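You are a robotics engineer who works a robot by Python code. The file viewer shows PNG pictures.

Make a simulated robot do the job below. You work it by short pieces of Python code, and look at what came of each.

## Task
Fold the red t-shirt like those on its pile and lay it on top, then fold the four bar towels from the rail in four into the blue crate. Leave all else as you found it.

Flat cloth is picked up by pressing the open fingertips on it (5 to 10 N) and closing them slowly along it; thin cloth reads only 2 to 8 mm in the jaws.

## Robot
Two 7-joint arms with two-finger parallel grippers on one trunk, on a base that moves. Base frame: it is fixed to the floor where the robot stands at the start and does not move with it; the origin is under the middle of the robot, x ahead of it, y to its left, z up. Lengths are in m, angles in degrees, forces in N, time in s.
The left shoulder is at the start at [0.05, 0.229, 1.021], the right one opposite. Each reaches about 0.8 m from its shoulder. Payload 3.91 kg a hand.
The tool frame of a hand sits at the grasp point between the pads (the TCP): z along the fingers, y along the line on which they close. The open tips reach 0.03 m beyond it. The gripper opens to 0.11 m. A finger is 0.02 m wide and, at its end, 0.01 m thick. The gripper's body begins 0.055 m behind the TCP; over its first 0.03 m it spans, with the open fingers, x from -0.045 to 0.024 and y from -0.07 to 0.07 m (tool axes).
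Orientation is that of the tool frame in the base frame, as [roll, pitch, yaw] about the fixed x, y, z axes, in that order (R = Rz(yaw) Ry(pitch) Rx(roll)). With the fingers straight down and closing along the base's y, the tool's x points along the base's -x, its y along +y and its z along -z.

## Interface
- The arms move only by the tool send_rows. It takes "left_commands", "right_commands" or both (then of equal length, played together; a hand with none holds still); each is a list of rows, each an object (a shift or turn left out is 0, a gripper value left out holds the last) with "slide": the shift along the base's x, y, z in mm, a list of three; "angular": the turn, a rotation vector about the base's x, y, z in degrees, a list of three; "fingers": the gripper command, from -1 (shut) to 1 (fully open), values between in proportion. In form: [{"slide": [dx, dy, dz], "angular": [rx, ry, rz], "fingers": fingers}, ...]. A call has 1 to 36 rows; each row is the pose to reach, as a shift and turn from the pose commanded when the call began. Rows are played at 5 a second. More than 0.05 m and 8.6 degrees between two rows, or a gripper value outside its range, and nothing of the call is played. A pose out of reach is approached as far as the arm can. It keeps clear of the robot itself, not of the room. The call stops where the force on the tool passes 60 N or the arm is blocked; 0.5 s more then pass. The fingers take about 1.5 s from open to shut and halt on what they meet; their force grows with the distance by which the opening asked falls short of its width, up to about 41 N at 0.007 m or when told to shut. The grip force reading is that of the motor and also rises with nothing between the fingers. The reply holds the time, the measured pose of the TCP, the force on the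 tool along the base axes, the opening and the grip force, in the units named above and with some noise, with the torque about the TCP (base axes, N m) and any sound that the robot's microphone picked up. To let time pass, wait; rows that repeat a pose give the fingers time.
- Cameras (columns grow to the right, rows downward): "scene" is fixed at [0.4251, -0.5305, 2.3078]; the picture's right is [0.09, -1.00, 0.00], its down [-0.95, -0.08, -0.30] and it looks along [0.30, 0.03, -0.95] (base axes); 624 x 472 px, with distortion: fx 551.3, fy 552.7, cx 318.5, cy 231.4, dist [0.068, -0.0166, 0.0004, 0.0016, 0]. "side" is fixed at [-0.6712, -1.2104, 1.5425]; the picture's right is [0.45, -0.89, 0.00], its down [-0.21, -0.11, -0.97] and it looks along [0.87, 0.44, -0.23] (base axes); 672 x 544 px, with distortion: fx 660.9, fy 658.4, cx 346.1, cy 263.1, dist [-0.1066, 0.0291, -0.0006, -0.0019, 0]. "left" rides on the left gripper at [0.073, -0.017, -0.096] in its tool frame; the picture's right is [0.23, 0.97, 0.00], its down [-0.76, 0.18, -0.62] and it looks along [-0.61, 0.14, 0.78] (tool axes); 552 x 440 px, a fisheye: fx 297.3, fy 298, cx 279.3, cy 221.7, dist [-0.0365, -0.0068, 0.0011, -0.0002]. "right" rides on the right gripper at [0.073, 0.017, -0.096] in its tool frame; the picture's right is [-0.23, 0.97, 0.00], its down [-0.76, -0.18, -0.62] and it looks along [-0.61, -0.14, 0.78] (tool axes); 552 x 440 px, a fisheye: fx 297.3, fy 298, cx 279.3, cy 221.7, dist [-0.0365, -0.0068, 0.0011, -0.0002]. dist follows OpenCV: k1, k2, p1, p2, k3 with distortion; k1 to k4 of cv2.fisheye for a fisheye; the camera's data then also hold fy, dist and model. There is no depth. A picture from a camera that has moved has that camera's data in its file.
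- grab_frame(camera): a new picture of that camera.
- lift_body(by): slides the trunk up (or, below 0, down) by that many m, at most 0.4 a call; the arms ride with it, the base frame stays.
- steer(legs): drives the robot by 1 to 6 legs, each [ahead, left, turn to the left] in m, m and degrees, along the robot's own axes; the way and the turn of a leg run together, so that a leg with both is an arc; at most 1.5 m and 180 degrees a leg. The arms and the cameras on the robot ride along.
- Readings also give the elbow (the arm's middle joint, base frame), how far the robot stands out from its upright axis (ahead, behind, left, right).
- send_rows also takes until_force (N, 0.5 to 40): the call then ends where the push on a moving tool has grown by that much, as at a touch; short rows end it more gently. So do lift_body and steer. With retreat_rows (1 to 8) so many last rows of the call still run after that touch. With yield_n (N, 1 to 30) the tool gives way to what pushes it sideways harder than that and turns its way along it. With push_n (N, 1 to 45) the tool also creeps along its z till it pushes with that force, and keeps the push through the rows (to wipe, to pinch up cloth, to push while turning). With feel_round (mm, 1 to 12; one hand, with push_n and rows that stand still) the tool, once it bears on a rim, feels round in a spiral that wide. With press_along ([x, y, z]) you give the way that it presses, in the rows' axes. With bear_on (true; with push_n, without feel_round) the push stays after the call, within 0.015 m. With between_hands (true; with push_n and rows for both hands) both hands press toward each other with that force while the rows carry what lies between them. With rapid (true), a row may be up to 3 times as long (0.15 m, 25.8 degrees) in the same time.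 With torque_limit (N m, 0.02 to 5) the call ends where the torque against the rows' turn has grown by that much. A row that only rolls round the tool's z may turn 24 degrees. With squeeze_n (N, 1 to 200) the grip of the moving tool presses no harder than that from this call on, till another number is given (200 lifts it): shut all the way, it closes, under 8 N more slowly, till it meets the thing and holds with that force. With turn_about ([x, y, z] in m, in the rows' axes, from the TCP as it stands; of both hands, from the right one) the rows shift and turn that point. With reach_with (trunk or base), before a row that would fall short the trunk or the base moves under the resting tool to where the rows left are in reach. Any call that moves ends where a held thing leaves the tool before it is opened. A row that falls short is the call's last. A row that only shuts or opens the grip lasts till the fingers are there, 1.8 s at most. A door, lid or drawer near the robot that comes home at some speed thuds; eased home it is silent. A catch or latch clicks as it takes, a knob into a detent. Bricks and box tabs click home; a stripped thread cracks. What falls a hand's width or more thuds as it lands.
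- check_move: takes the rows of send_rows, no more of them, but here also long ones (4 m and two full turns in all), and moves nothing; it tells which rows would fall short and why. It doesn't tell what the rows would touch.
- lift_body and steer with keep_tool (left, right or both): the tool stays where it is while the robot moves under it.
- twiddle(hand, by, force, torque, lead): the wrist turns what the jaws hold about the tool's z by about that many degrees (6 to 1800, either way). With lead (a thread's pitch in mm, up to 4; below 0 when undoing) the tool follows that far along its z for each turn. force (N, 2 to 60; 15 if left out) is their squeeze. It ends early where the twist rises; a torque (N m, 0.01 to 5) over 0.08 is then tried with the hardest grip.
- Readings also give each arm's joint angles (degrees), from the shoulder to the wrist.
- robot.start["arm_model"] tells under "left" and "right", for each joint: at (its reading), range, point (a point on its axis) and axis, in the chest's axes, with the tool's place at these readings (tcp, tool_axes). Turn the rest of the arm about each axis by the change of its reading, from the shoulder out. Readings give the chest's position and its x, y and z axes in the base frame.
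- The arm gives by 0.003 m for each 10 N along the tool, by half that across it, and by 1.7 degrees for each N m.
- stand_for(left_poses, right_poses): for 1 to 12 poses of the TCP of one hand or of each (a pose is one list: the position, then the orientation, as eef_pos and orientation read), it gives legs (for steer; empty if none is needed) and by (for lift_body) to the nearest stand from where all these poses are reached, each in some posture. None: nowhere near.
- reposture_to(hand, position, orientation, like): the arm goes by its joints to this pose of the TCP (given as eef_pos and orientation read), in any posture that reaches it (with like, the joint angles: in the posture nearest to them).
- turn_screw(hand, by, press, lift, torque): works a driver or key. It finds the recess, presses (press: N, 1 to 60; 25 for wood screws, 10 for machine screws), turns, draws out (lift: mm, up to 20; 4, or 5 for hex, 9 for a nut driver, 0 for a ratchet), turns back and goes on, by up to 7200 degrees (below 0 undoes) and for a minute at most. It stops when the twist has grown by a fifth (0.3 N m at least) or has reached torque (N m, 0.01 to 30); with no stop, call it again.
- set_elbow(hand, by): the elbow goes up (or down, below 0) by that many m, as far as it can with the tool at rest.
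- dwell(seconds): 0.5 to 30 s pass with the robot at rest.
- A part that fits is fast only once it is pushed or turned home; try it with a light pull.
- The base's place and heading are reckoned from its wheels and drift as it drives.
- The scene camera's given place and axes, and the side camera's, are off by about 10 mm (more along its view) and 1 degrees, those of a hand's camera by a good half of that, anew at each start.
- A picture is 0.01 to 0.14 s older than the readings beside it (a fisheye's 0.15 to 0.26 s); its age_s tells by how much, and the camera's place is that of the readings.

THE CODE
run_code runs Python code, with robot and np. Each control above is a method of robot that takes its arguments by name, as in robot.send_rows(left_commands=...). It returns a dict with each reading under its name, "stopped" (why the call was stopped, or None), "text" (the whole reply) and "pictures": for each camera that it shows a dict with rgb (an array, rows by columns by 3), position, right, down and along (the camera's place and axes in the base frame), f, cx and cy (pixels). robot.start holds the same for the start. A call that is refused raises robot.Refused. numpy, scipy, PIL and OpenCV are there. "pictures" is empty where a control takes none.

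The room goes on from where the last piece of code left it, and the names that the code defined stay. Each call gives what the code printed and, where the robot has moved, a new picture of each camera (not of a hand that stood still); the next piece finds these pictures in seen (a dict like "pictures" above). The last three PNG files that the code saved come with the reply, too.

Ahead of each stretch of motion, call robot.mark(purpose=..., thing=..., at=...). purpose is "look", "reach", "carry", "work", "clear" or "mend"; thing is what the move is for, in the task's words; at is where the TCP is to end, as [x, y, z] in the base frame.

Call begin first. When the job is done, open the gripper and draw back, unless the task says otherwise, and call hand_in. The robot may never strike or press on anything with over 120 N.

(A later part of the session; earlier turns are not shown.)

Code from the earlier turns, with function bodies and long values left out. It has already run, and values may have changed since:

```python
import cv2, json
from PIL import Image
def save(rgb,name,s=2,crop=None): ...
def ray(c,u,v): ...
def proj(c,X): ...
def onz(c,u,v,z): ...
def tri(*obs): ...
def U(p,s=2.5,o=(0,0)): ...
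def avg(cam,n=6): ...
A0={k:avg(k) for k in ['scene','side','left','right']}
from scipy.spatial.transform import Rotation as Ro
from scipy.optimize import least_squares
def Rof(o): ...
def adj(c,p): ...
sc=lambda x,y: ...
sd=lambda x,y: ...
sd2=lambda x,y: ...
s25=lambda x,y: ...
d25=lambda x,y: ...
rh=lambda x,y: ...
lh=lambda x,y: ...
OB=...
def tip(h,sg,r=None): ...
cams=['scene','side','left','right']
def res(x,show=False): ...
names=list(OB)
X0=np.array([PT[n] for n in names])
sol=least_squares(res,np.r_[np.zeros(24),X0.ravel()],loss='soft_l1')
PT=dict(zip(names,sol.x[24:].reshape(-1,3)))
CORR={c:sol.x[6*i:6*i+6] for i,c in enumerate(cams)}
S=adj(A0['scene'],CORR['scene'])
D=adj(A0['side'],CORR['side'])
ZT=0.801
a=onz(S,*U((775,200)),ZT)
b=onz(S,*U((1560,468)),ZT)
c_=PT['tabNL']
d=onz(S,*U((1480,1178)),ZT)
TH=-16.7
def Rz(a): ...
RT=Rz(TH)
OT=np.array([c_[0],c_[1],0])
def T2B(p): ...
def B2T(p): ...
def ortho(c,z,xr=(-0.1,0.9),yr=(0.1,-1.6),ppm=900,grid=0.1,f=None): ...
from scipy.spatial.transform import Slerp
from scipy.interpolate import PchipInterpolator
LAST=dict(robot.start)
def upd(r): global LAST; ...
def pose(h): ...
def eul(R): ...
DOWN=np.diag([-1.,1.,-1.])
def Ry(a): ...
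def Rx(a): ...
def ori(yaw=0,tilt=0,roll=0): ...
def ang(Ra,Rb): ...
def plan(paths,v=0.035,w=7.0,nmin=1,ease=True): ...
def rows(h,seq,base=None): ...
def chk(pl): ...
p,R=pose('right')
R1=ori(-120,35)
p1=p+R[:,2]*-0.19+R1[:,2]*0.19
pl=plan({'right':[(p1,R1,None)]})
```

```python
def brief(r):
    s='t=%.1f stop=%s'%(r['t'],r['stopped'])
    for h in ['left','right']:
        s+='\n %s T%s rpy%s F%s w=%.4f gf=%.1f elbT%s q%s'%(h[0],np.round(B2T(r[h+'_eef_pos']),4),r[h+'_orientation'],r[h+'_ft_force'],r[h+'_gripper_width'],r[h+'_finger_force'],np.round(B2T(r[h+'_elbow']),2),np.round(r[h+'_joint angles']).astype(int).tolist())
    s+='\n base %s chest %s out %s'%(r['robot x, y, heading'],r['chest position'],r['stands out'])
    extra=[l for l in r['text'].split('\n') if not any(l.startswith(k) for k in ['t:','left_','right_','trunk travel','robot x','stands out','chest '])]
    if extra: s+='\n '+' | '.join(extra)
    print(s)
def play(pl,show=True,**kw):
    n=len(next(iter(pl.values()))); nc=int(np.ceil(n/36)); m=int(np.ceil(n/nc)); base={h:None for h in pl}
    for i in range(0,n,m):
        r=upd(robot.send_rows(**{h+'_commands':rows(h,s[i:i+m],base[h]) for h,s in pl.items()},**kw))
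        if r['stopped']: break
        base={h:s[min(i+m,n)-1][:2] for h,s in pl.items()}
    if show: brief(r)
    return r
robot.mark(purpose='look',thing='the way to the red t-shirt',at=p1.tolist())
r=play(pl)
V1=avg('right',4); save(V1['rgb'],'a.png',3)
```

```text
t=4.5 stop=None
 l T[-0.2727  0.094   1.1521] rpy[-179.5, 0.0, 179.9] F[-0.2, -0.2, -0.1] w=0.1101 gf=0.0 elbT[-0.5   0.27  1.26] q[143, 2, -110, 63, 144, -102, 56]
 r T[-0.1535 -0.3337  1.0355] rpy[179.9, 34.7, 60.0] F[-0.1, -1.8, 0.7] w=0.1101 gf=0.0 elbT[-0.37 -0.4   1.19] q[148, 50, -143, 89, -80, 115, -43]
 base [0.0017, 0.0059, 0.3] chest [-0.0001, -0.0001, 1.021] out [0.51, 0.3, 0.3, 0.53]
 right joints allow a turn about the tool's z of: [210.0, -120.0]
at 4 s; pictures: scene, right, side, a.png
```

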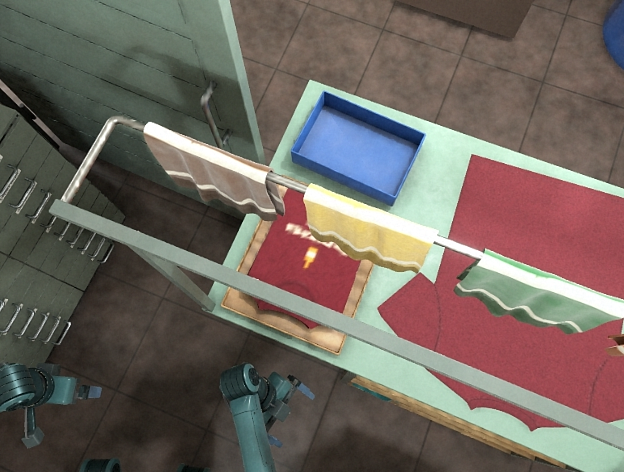

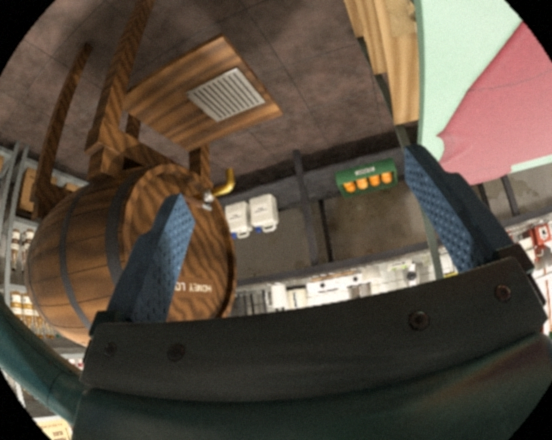

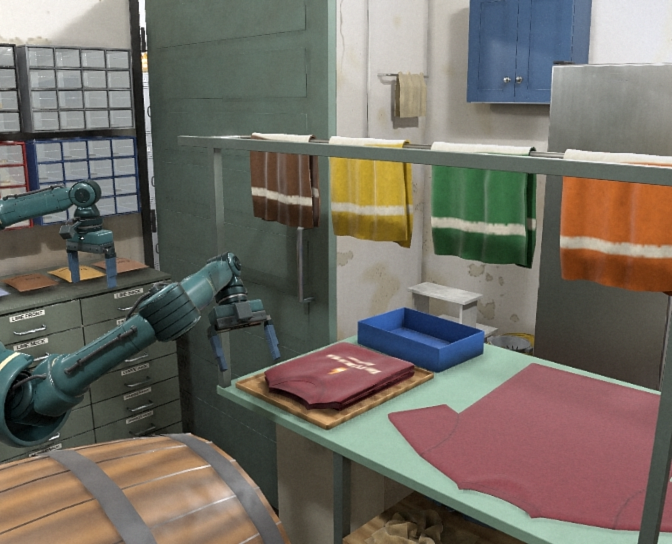

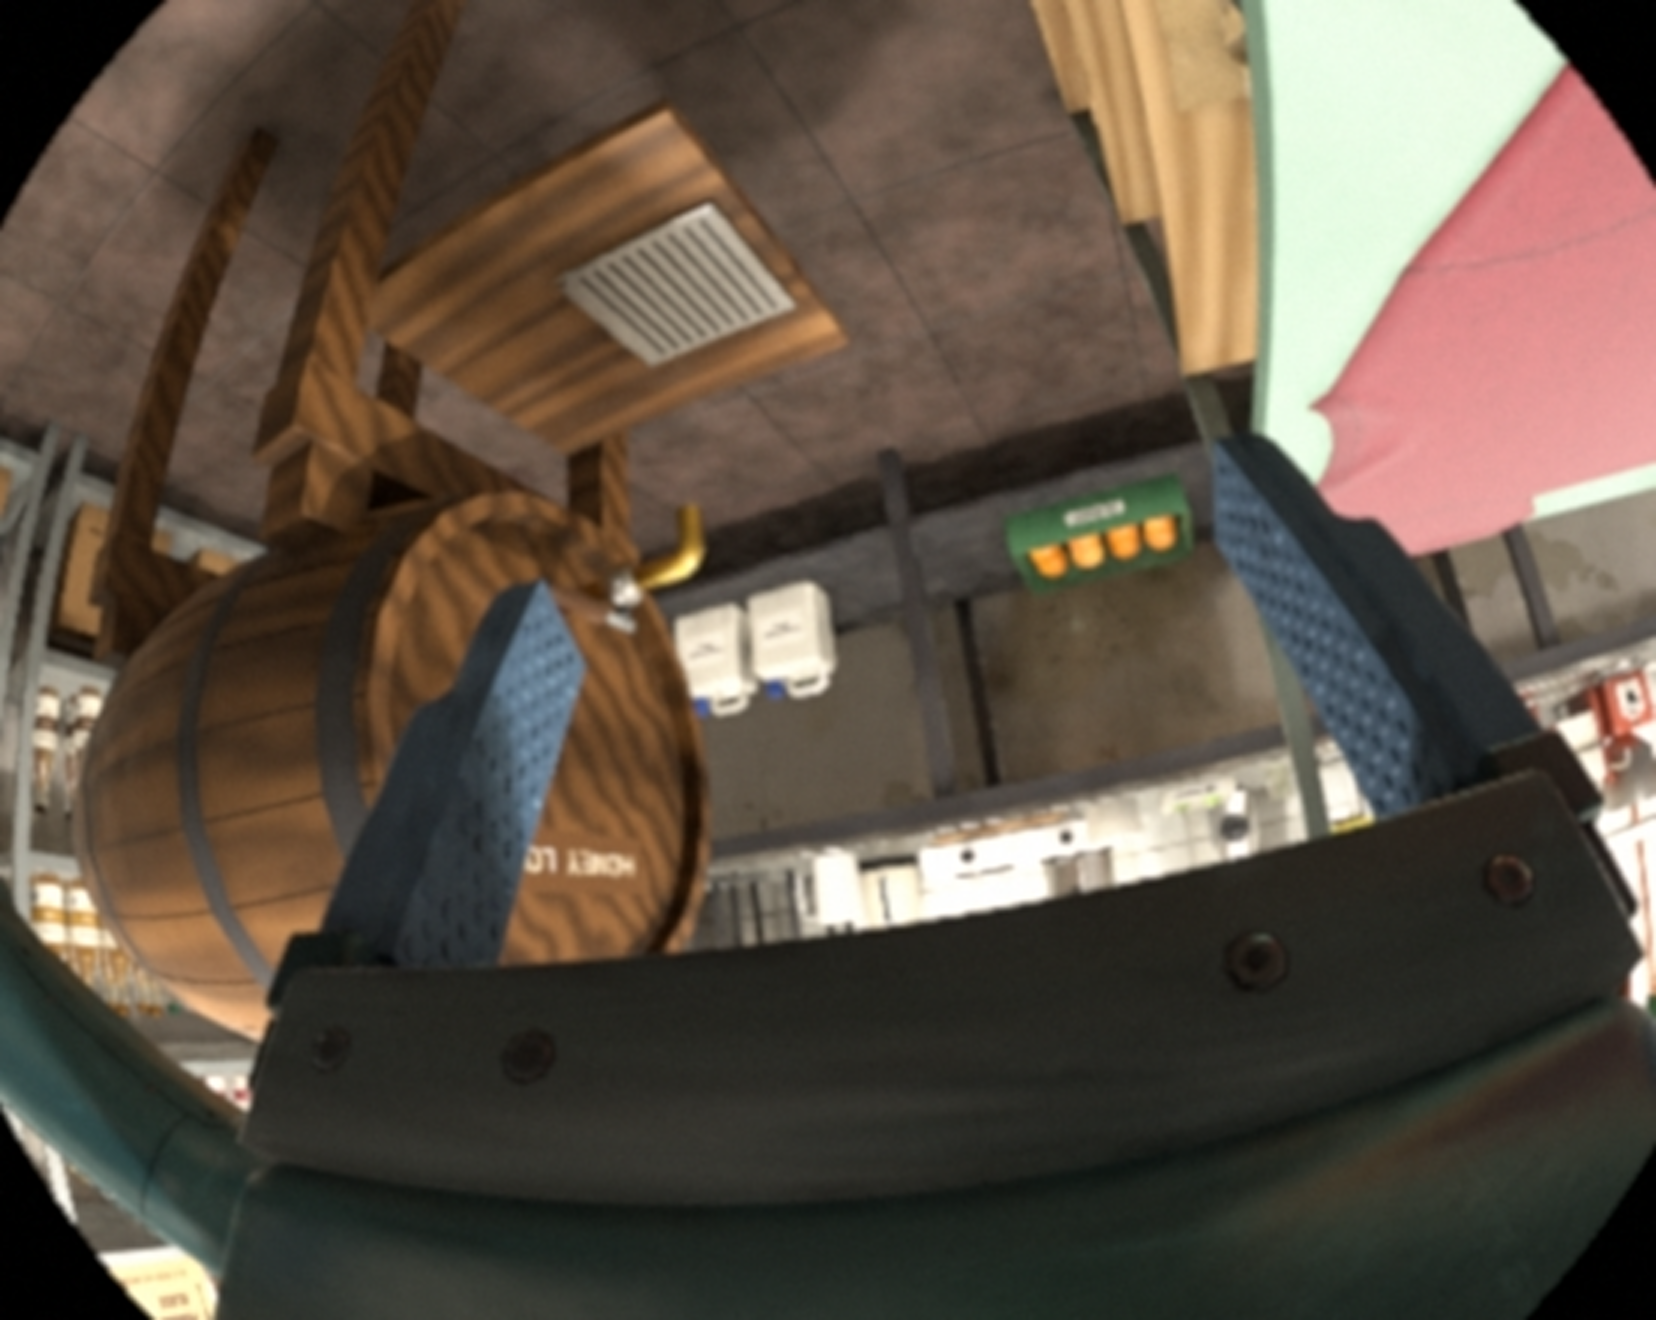

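```python
def hc(c,h):
    # hand camera with its correction carried in the tool frame
    c=dict(c); R=np.array([c['right'],c['down'],c['along']]).T
    c0=A0[h]; R0=np.array([c0['right'],c0['down'],c0['along']]).T
    M=R@R0.T
    return adj(c,np.r_[M@CORR[h][:3],M@CORR[h][3:]])
def upright(c,az,el,f=450,W=1400,H=1000):
    a=RT@Rz(az)@Ry(-el)@np.array([1,0,0.]); rgt=RT@Rz(az)@np.array([0,-1,0.]); dn=np.cross(a,rgt)
    u,v=np.meshgrid(np.arange(W)-W/2,np.arange(H)-H/2)
    d=a+u[...,None]/f*rgt+v[...,None]/f*dn
    uv=proj(c,c['position']+d.reshape(-1,3))
    im=cv2.remap(c['rgb'],uv[:,0].reshape(H,W).astype(np.float32),uv[:,1].reshape(H,W).astype(np.float32),cv2.INTER_CUBIC)
    return im
V1c=hc(V1,'right')
Image.fromarray(upright(V1c,-112,-35)).save('a.png')
Image.fromarray(ortho(V1c,0,(-2.2,1.0),(0.2,-3.4),400,0.2)).save('b.png')
Image.fromarray(ortho(S,0,(-0.6,2.4),(1.2,-2.2),400,0.2)).save('c.png')
for p in [(668,110),(845,342),(372,310),(555,452),(690,505),(262,130)]:
    o,d=ray(V1c,*U(p,3)); print(p,B2T(o),d@RT,[B2T(onz(V1c,*U(p,3),z))[:2] for z in (0,0.3,0.5)])
```

```text
(668, 110) [-0.1145 -0.2262  1.071 ] [-0.3071 -0.4897 -0.816 ] [array([-0.5176, -0.8689]), array([-0.4047, -0.6889]), array([-0.3294, -0.5688])]
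(845, 342) [-0.1145 -0.2262  1.071 ] [-0.2481 -0.7477 -0.616 ] [array([-0.5459, -1.5261]), array([-0.4251, -1.1619]), array([-0.3445, -0.9192])]
(372, 310) [-0.1145 -0.2262  1.071 ] [-0.6383 -0.4016 -0.6567] [array([-1.1555, -0.8812]), array([-0.8639, -0.6977]), array([-0.6695, -0.5754])]
(555, 452) [-0.1145 -0.2262  1.071 ] [-0.559  -0.6294 -0.5397] [array([-1.2237, -1.475 ]), array([-0.913 , -1.1252]), array([-0.7059, -0.892 ])]
(690, 505) [-0.1145 -0.2262  1.071 ] [-0.4593 -0.746  -0.4822] [array([-1.1347, -1.8832]), array([-0.8489, -1.419 ]), array([-0.6584, -1.1096])]
(262, 130) [-0.1145 -0.2262  1.071 ] [-0.6133 -0.1769 -0.7698] [array([-0.9677, -0.4723]), array([-0.7287, -0.4034]), array([-0.5694, -0.3574])]
at 4 s; pictures: a.png, b.png, c.png
```

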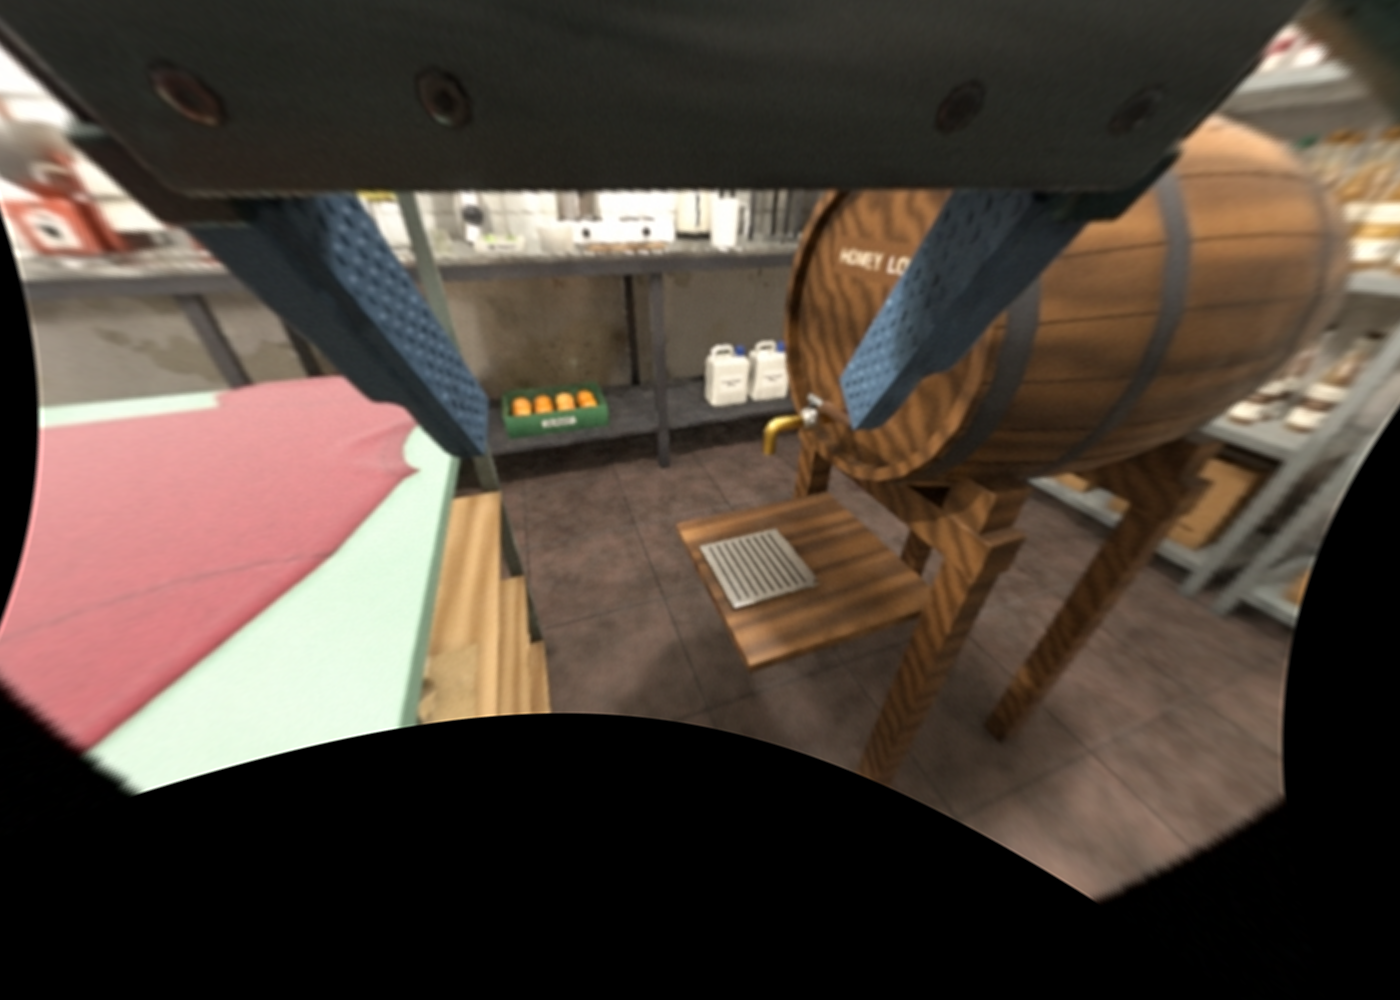

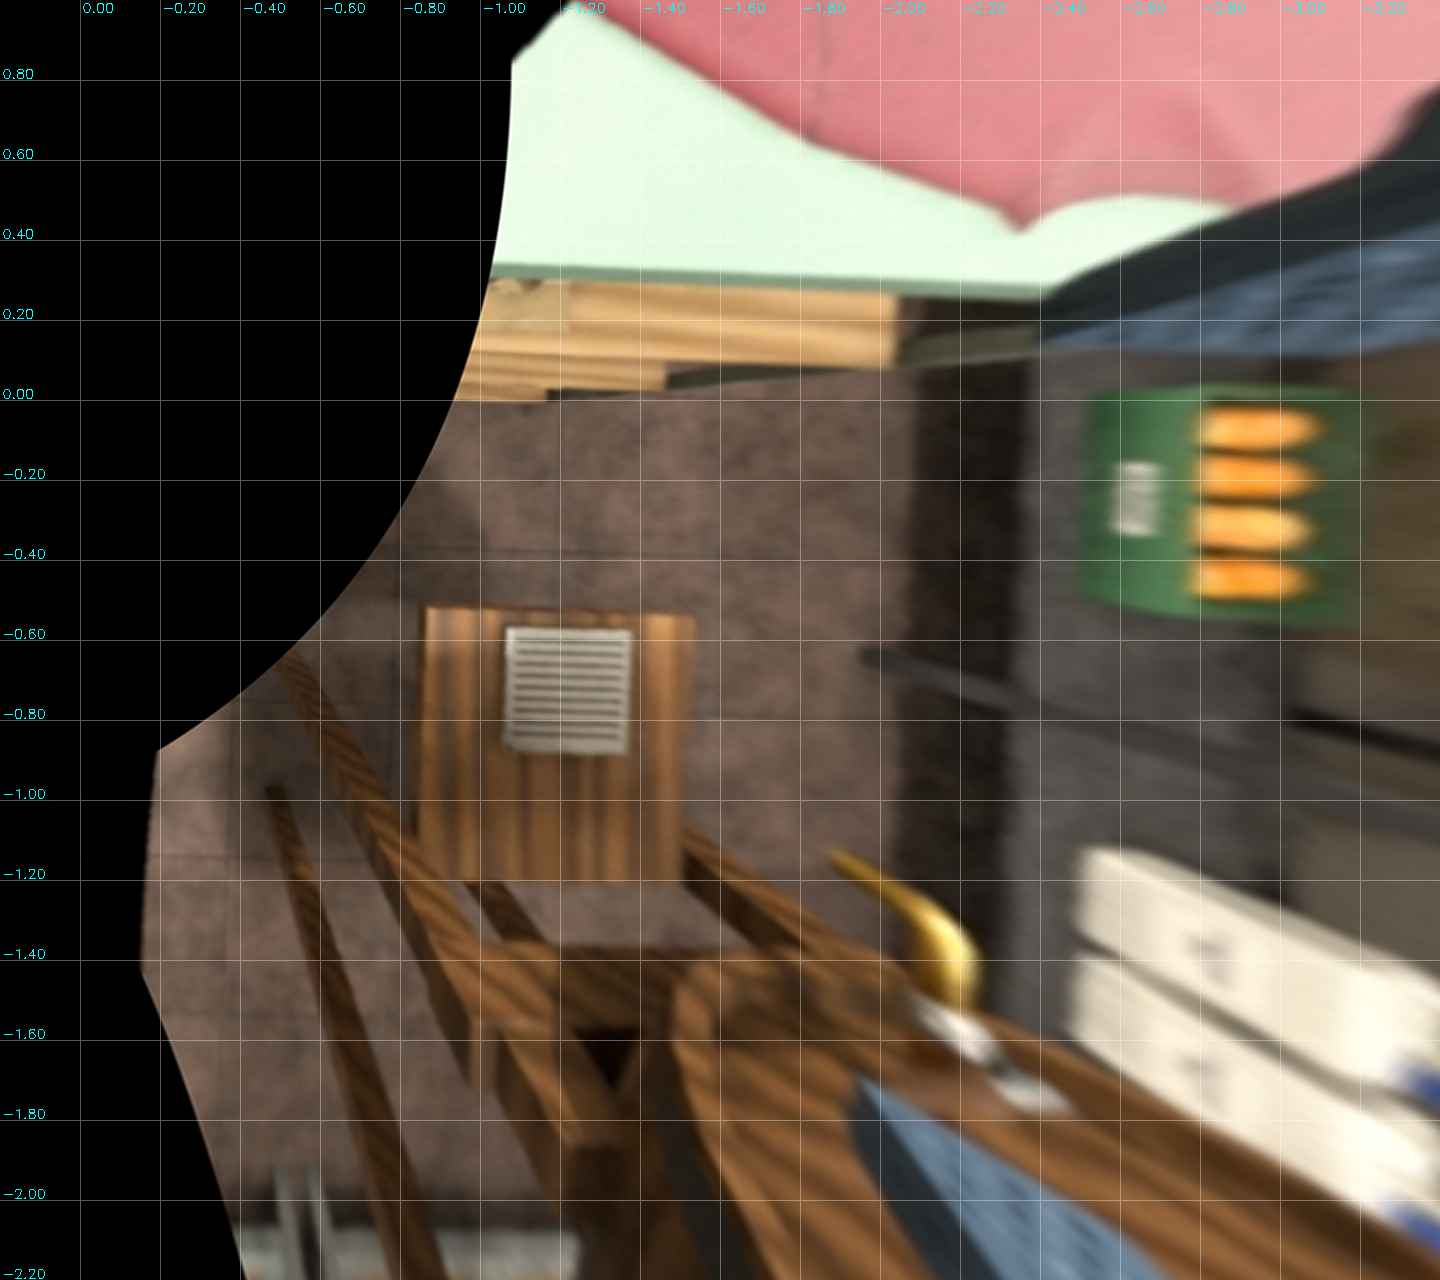

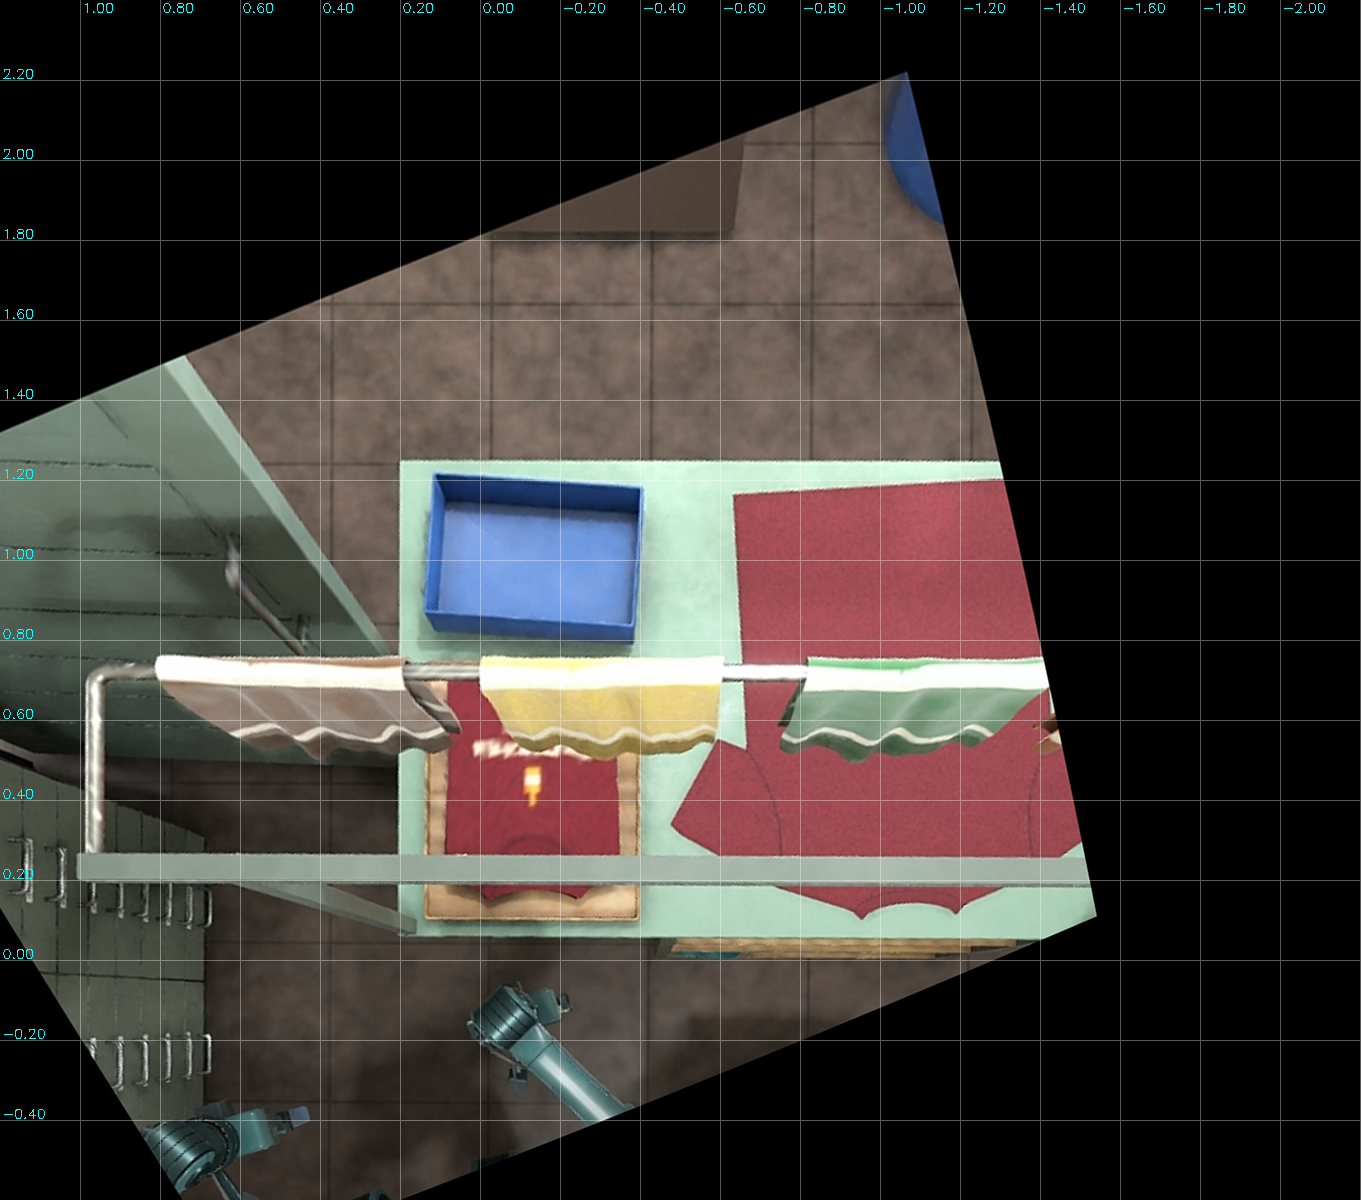

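```python
Image.fromarray(ortho(V1c,0.803,(-0.3,0.6),(-0.2,-1.6),900,0.1)).save('a.png')
# orthos on vertical planes (x const) from the side camera
def planeX(c,x,yr=(0.2,-1.3),zr=(0.7,1.6),ppm=1000):
    f=lambda p: T2B([x+p[2],p[1],p[0]])
    return ortho(c,0,zr,yr,ppm,0.1,f)
Image.fromarray(planeX(D,0.18)).save('b.png')
save(V1['rgb'],'c.png',6,(380,110,552,280))
print('base bit',[B2T(onz(A0['left'],*U(p,3),z)) for p in [(1060,3),(1110,15),(1120,0)] for z in (0.1,0.3)])
print([onz(A0['left'],*U(p,3),z) for p in [(1060,3),(1110,15),(1120,0)] for z in (0.1,0.3)])
print([onz(S,*U(p),z) for p in [(450,1168),(520,1172)] for z in (0.1,0.3,1.0)])
```

```text
base bit [array([-0.5714,  0.2233,  0.1   ]), array([-0.5306,  0.1944,  0.3   ]), array([-0.5975,  0.2829,  0.1   ]), array([-0.5522,  0.2437,  0.3   ]), array([-0.6246,  0.2818,  0.1   ]), array([-0.5745,  0.2428,  0.3   ])]
[array([0.1643, 0.195 , 0.1   ]), array([0.1951, 0.1557, 0.3   ]), array([0.1564, 0.2597, 0.1   ]), array([0.1886, 0.209 , 0.3   ]), array([0.1302, 0.2664, 0.1   ]), array([0.1669, 0.2146, 0.3   ])]
[array([ 0.1744, -0.0407,  0.1   ]), array([ 0.1969, -0.084 ,  0.3   ]), array([ 0.2756, -0.2354,  1.    ]), array([ 0.1774, -0.143 ,  0.1   ]), array([ 0.1997, -0.177 ,  0.3   ]), array([ 0.2774, -0.296 ,  1.    ])]
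at 4 s; pictures: a.png, b.png, c.png
```

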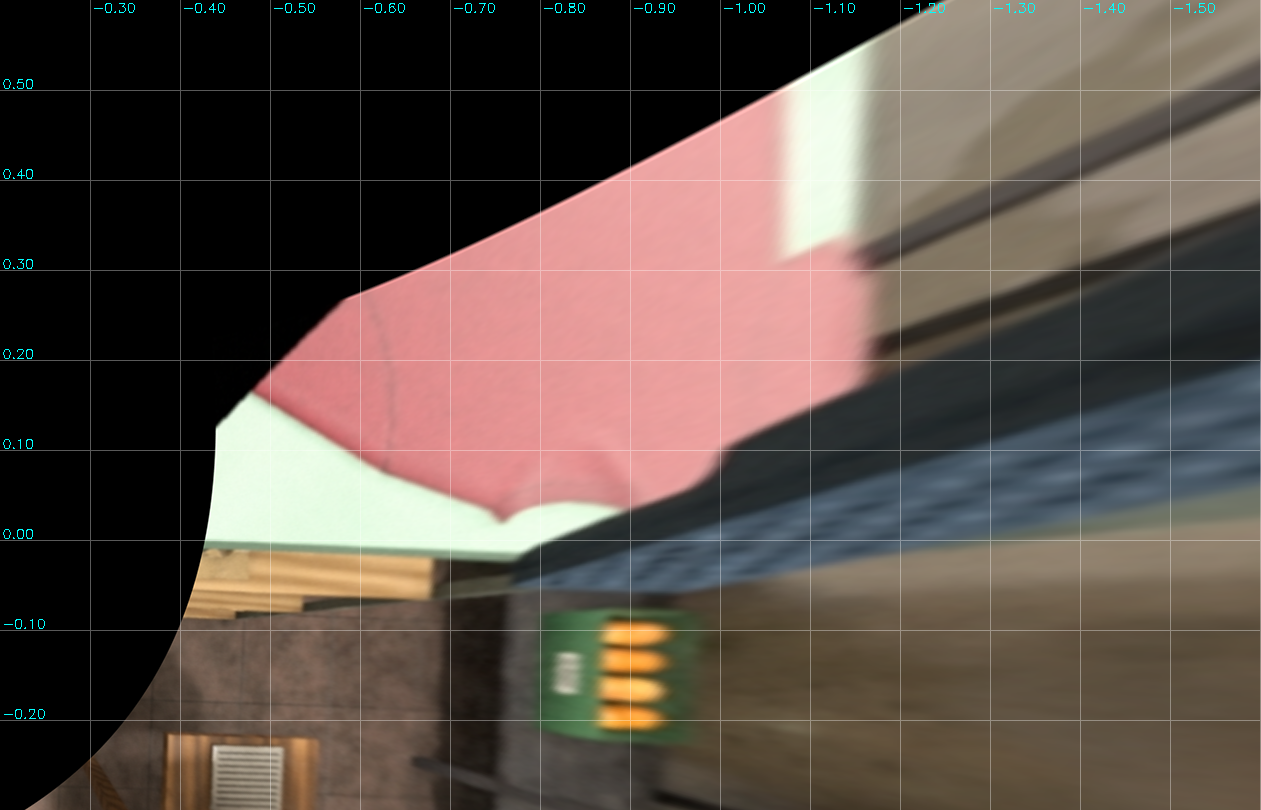

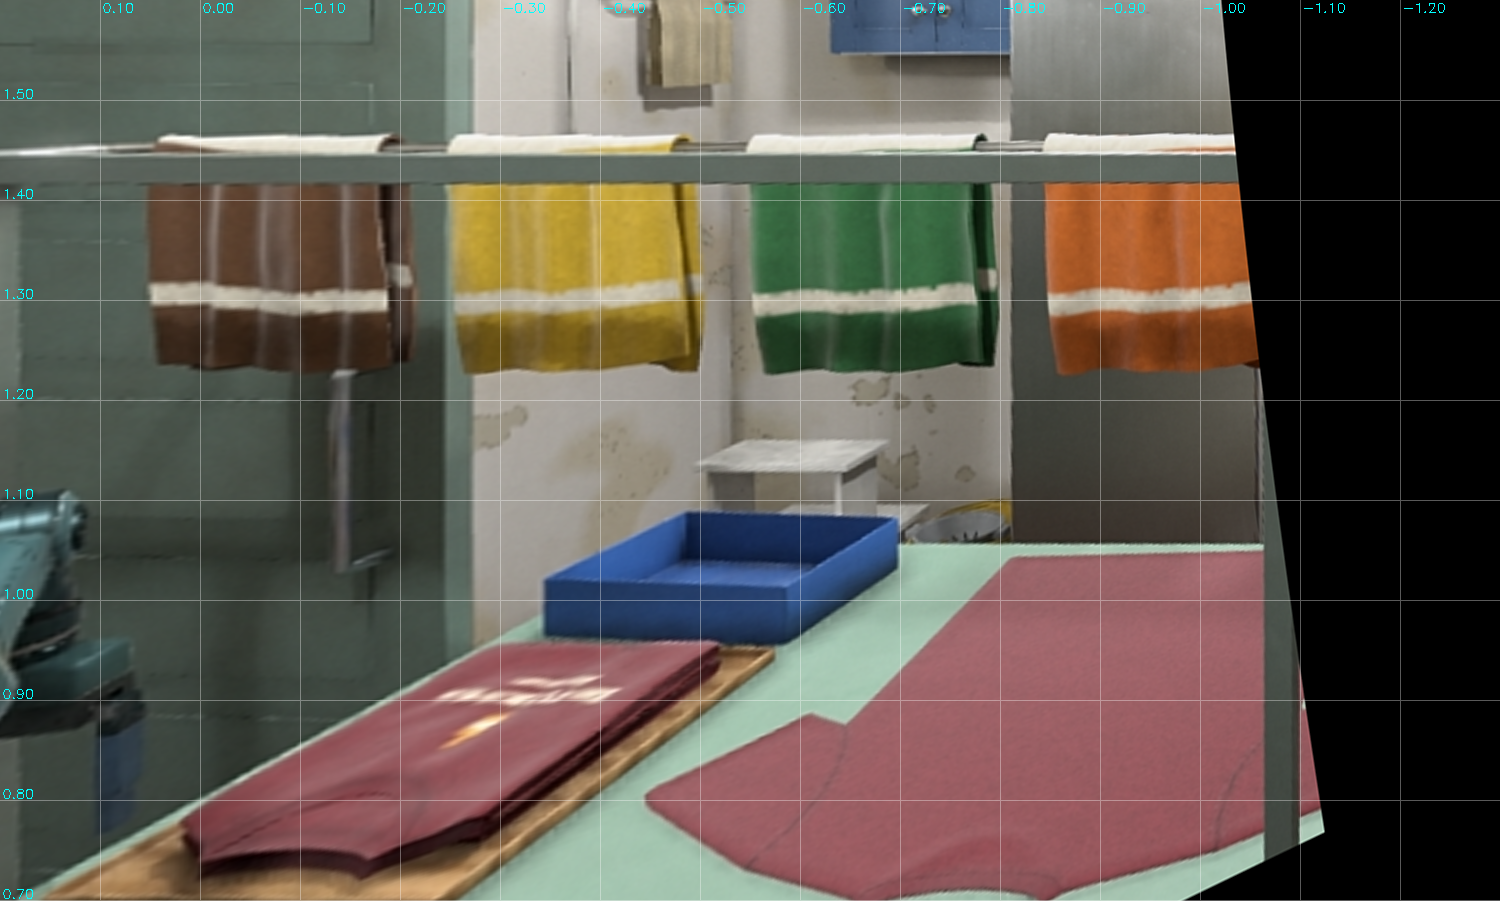

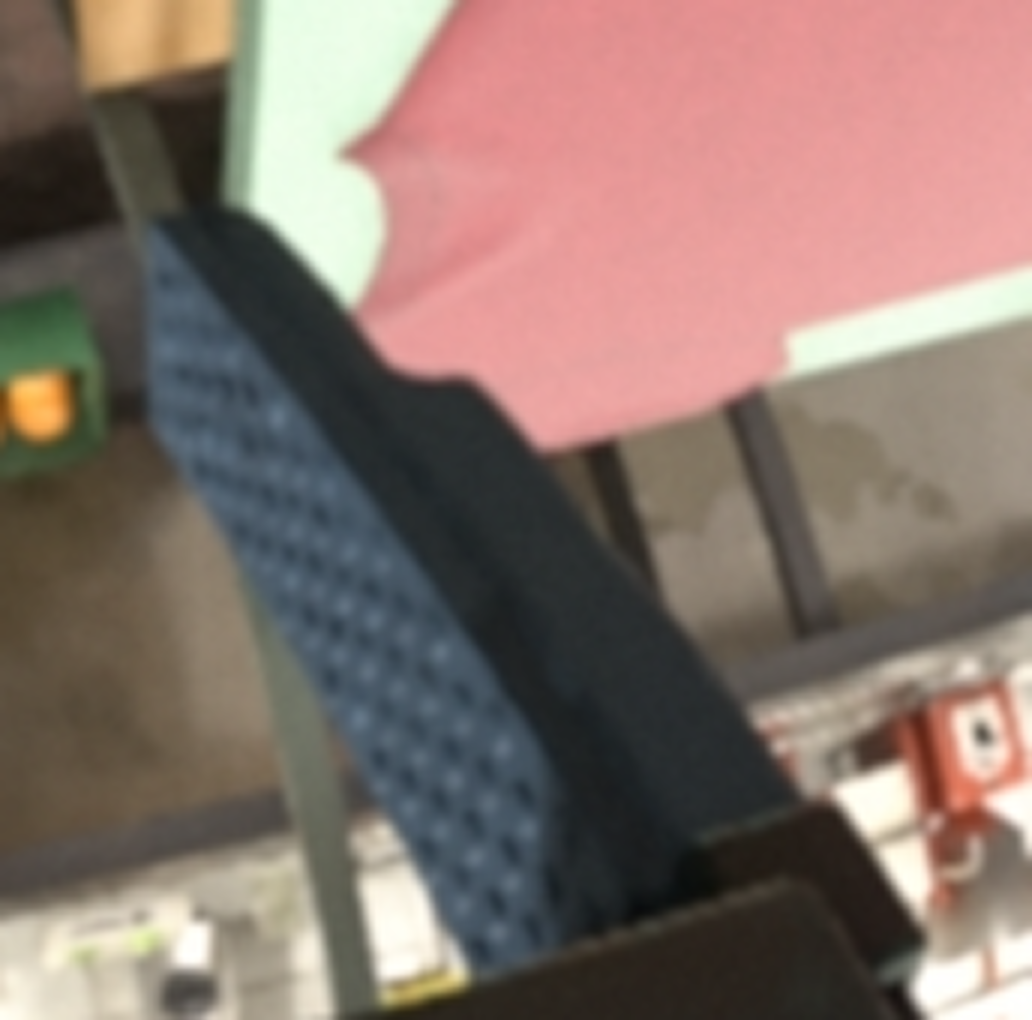

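```python
S1=adj(avg('scene',6),CORR['scene']); D1=adj(avg('side',4),CORR['side'])
g=lambda im,ga=0.6:(255*(im/255.)**ga).astype(np.uint8)
im=S1['rgb'].copy()
big=cv2.resize(g(im[340:472,0:330]),None,fx=5,fy=5,interpolation=cv2.INTER_CUBIC)
for z,col in [(0.0,(255,255,0)),(0.3,(0,255,255))]:
    a=np.linspace(-1.5,1.5,60); q=(proj(S1,np.c_[0.3*np.cos(a),0.3*np.sin(a),np.full(60,z)])-[0,340]+.5)*5
    cv2.polylines(big,[q.astype(np.int32)],False,col,1)
Image.fromarray(big).save('a.png')
save(g(D1['rgb']),'b.png',5,(0,230,300,480))
save(g(A0['left']['rgb']),'c.png',6,(250,0,480,80))
```

```text
at 4 s; pictures: a.png, b.png, c.png
```

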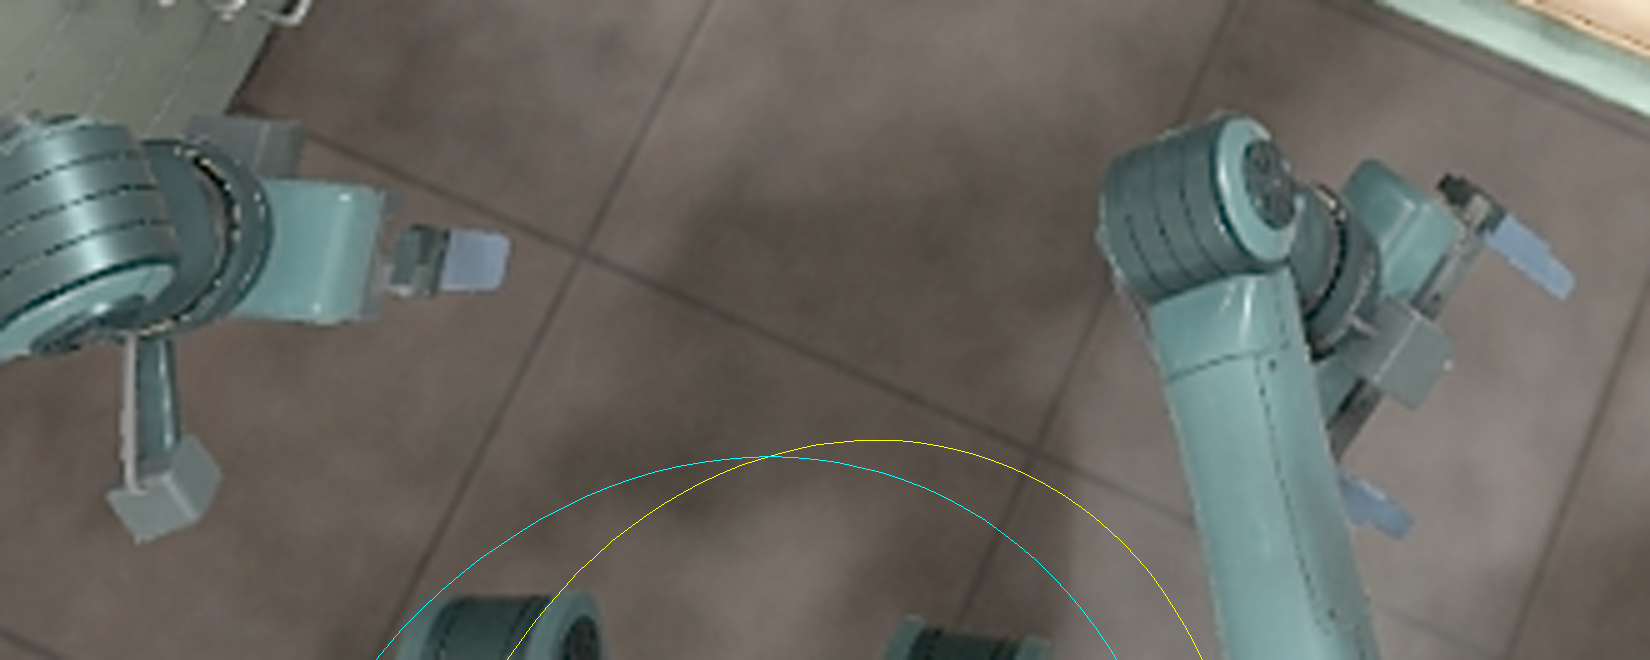

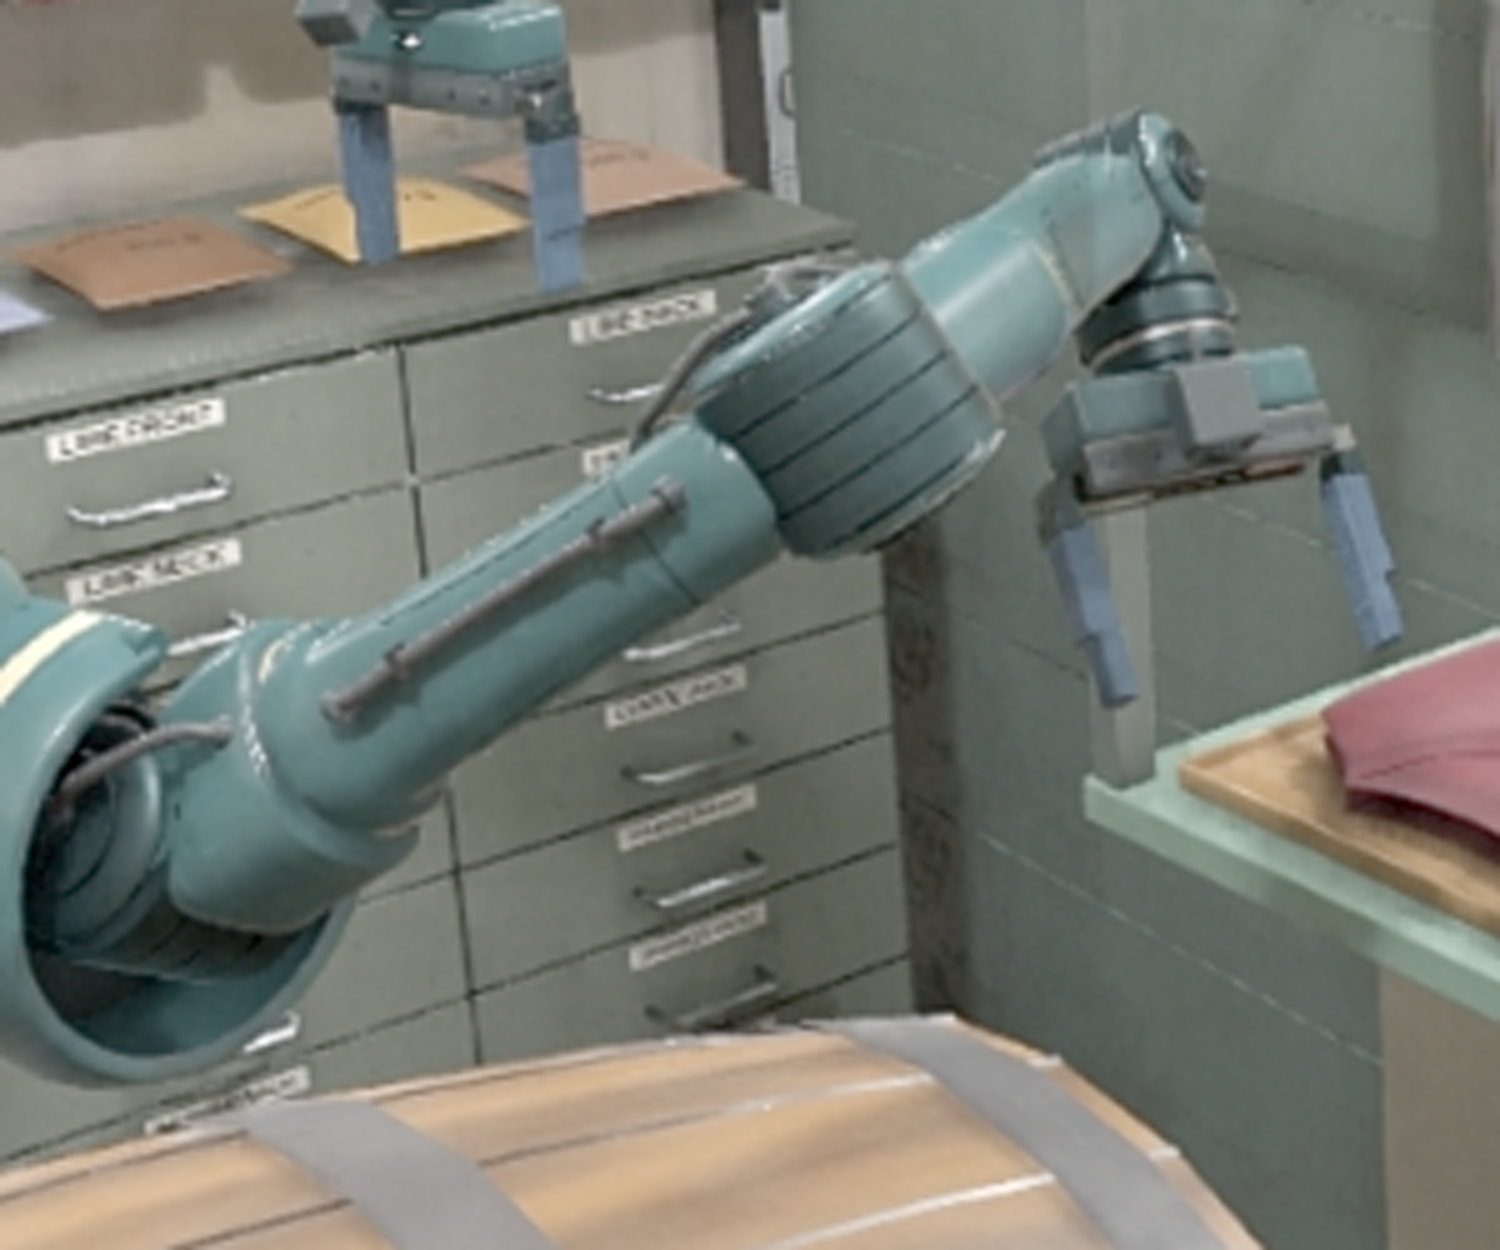

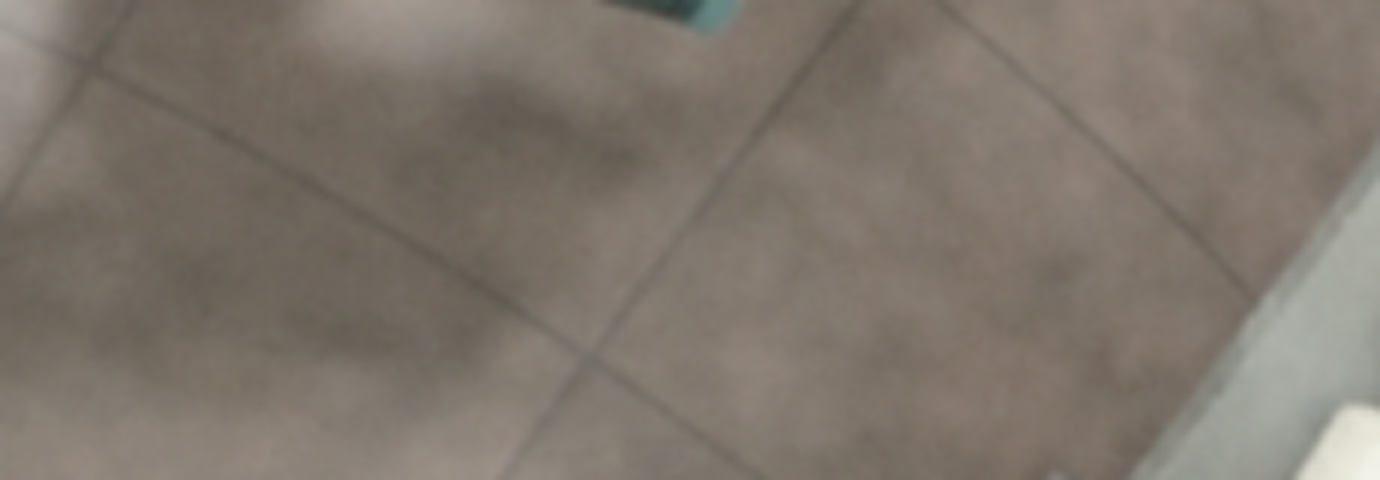

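```python
AM=robot.start['arm_model']
def fk(h,q):
    m=AM[h]; R=np.eye(3); t=np.zeros(3); pts=[]
    for i in range(7):
        p=np.array(m['point'][i]); a=np.array(m['axis'][i]); a=a/np.linalg.norm(a)
        pts.append(R@p+t)
        Ri=Ro.from_rotvec(a*np.radians(q[i]-m['at'][i])).as_matrix()
        t=t+R@(p-Ri@p); R=R@Ri
    T0=np.array(m['tool_axes']).T
    u,_,vt=np.linalg.svd(T0); T0=u@vt
    return R@np.array(m['tcp'])+t,R@T0,np.array(pts)
p,R,pts=fk('right',LAST['right_joint angles']); print(p+LAST['chest position'],LAST['right_eef_pos'],eul(R),pts[3]+LAST['chest position'],LAST['right_elbow'])
print(np.linalg.norm(pts[3]-pts[1]),np.linalg.norm(pts[5]-pts[3]),np.linalg.norm(p-pts[5]))
for h in AM:
    print(h,[ (fk(h,q)[2][[3,5]].round(3).tolist(),eul(fk(h,q)[1]).round()) for q in ([0,0,0,2,0,0,0],[0,0,0,90,0,0,0])])
def ik(h,p,R,q0,elb=None,we=0.3):
    rg=np.array(AM[h]['range'],float); q0=np.clip(q0,rg[:,0]+2.1,rg[:,1]-2.1)
    def f(q):
        pp,RR,pts=fk(h,q)
        r=[(pp-p)*100,Ro.from_matrix(RR@R.T).as_rotvec()*20,(q-q0)*0.0005]
        if elb is not None: r.append((pts[3]-elb)*we)
        return np.concatenate(r)
    s=least_squares(f,q0,bounds=(rg[:,0]+2,rg[:,1]-2))
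    pp,RR,pts=fk(h,s.x)
    return s.x,np.linalg.norm(pp-p),ang(RR,R),pts
# pile
for n,obs in {'icon':[sc(725,1105),sd(775,480)],'textL':[sc(585,940),sd(703,395)],'FLc':[sc(585,712),sd(800,315)]}.items():
    X,e=tri(*[({'scene':S,'side':D}[c],u,v) for c,u,v in obs]); print(n,B2T(X),e)
Image.fromarray(np.hstack([ortho(S,0.845,(0,0.5),(0.02,-0.45),1600,0.05),ortho(D,0.845,(0,0.5),(0.02,-0.45),1600,0.05)])).save('a.png')
```

```text
[ 0.4047 -0.4586  1.0357] [0.4045, -0.4586, 1.0355] [179.8968  34.5536  59.987 ] [ 0.1731 -0.4603  1.1879] [0.1731, -0.4599, 1.1879]
0.31063626601721017 0.3006711186482724 0.19000257426330153
left [([[0.07, 0.229, -0.31], [0.06, 0.229, -0.611]], array([ 180.,    2., -180.])), ([[0.07, 0.229, -0.31], [0.37, 0.229, -0.33]], array([10., 90., 10.]))]
right [([[0.07, -0.229, -0.31], [0.06, -0.229, -0.611]], array([-180.,    2., -180.])), ([[0.07, -0.229, -0.31], [0.37, -0.229, -0.33]], array([-96.,  90., -96.]))]
icon [ 0.2439 -0.2215  0.8376] [np.float64(0.0011514887978854135), np.float64(0.0011514887978855877)]
textL [ 0.2916 -0.1305  0.8399] [np.float64(0.002329117299936445), np.float64(0.002329117299936605)]
FLc [ 0.3991 -0.0882  0.8395] [np.float64(0.0007830894100513076), np.float64(0.000783089410051295)]
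at 4 s; pictures: a.png
```

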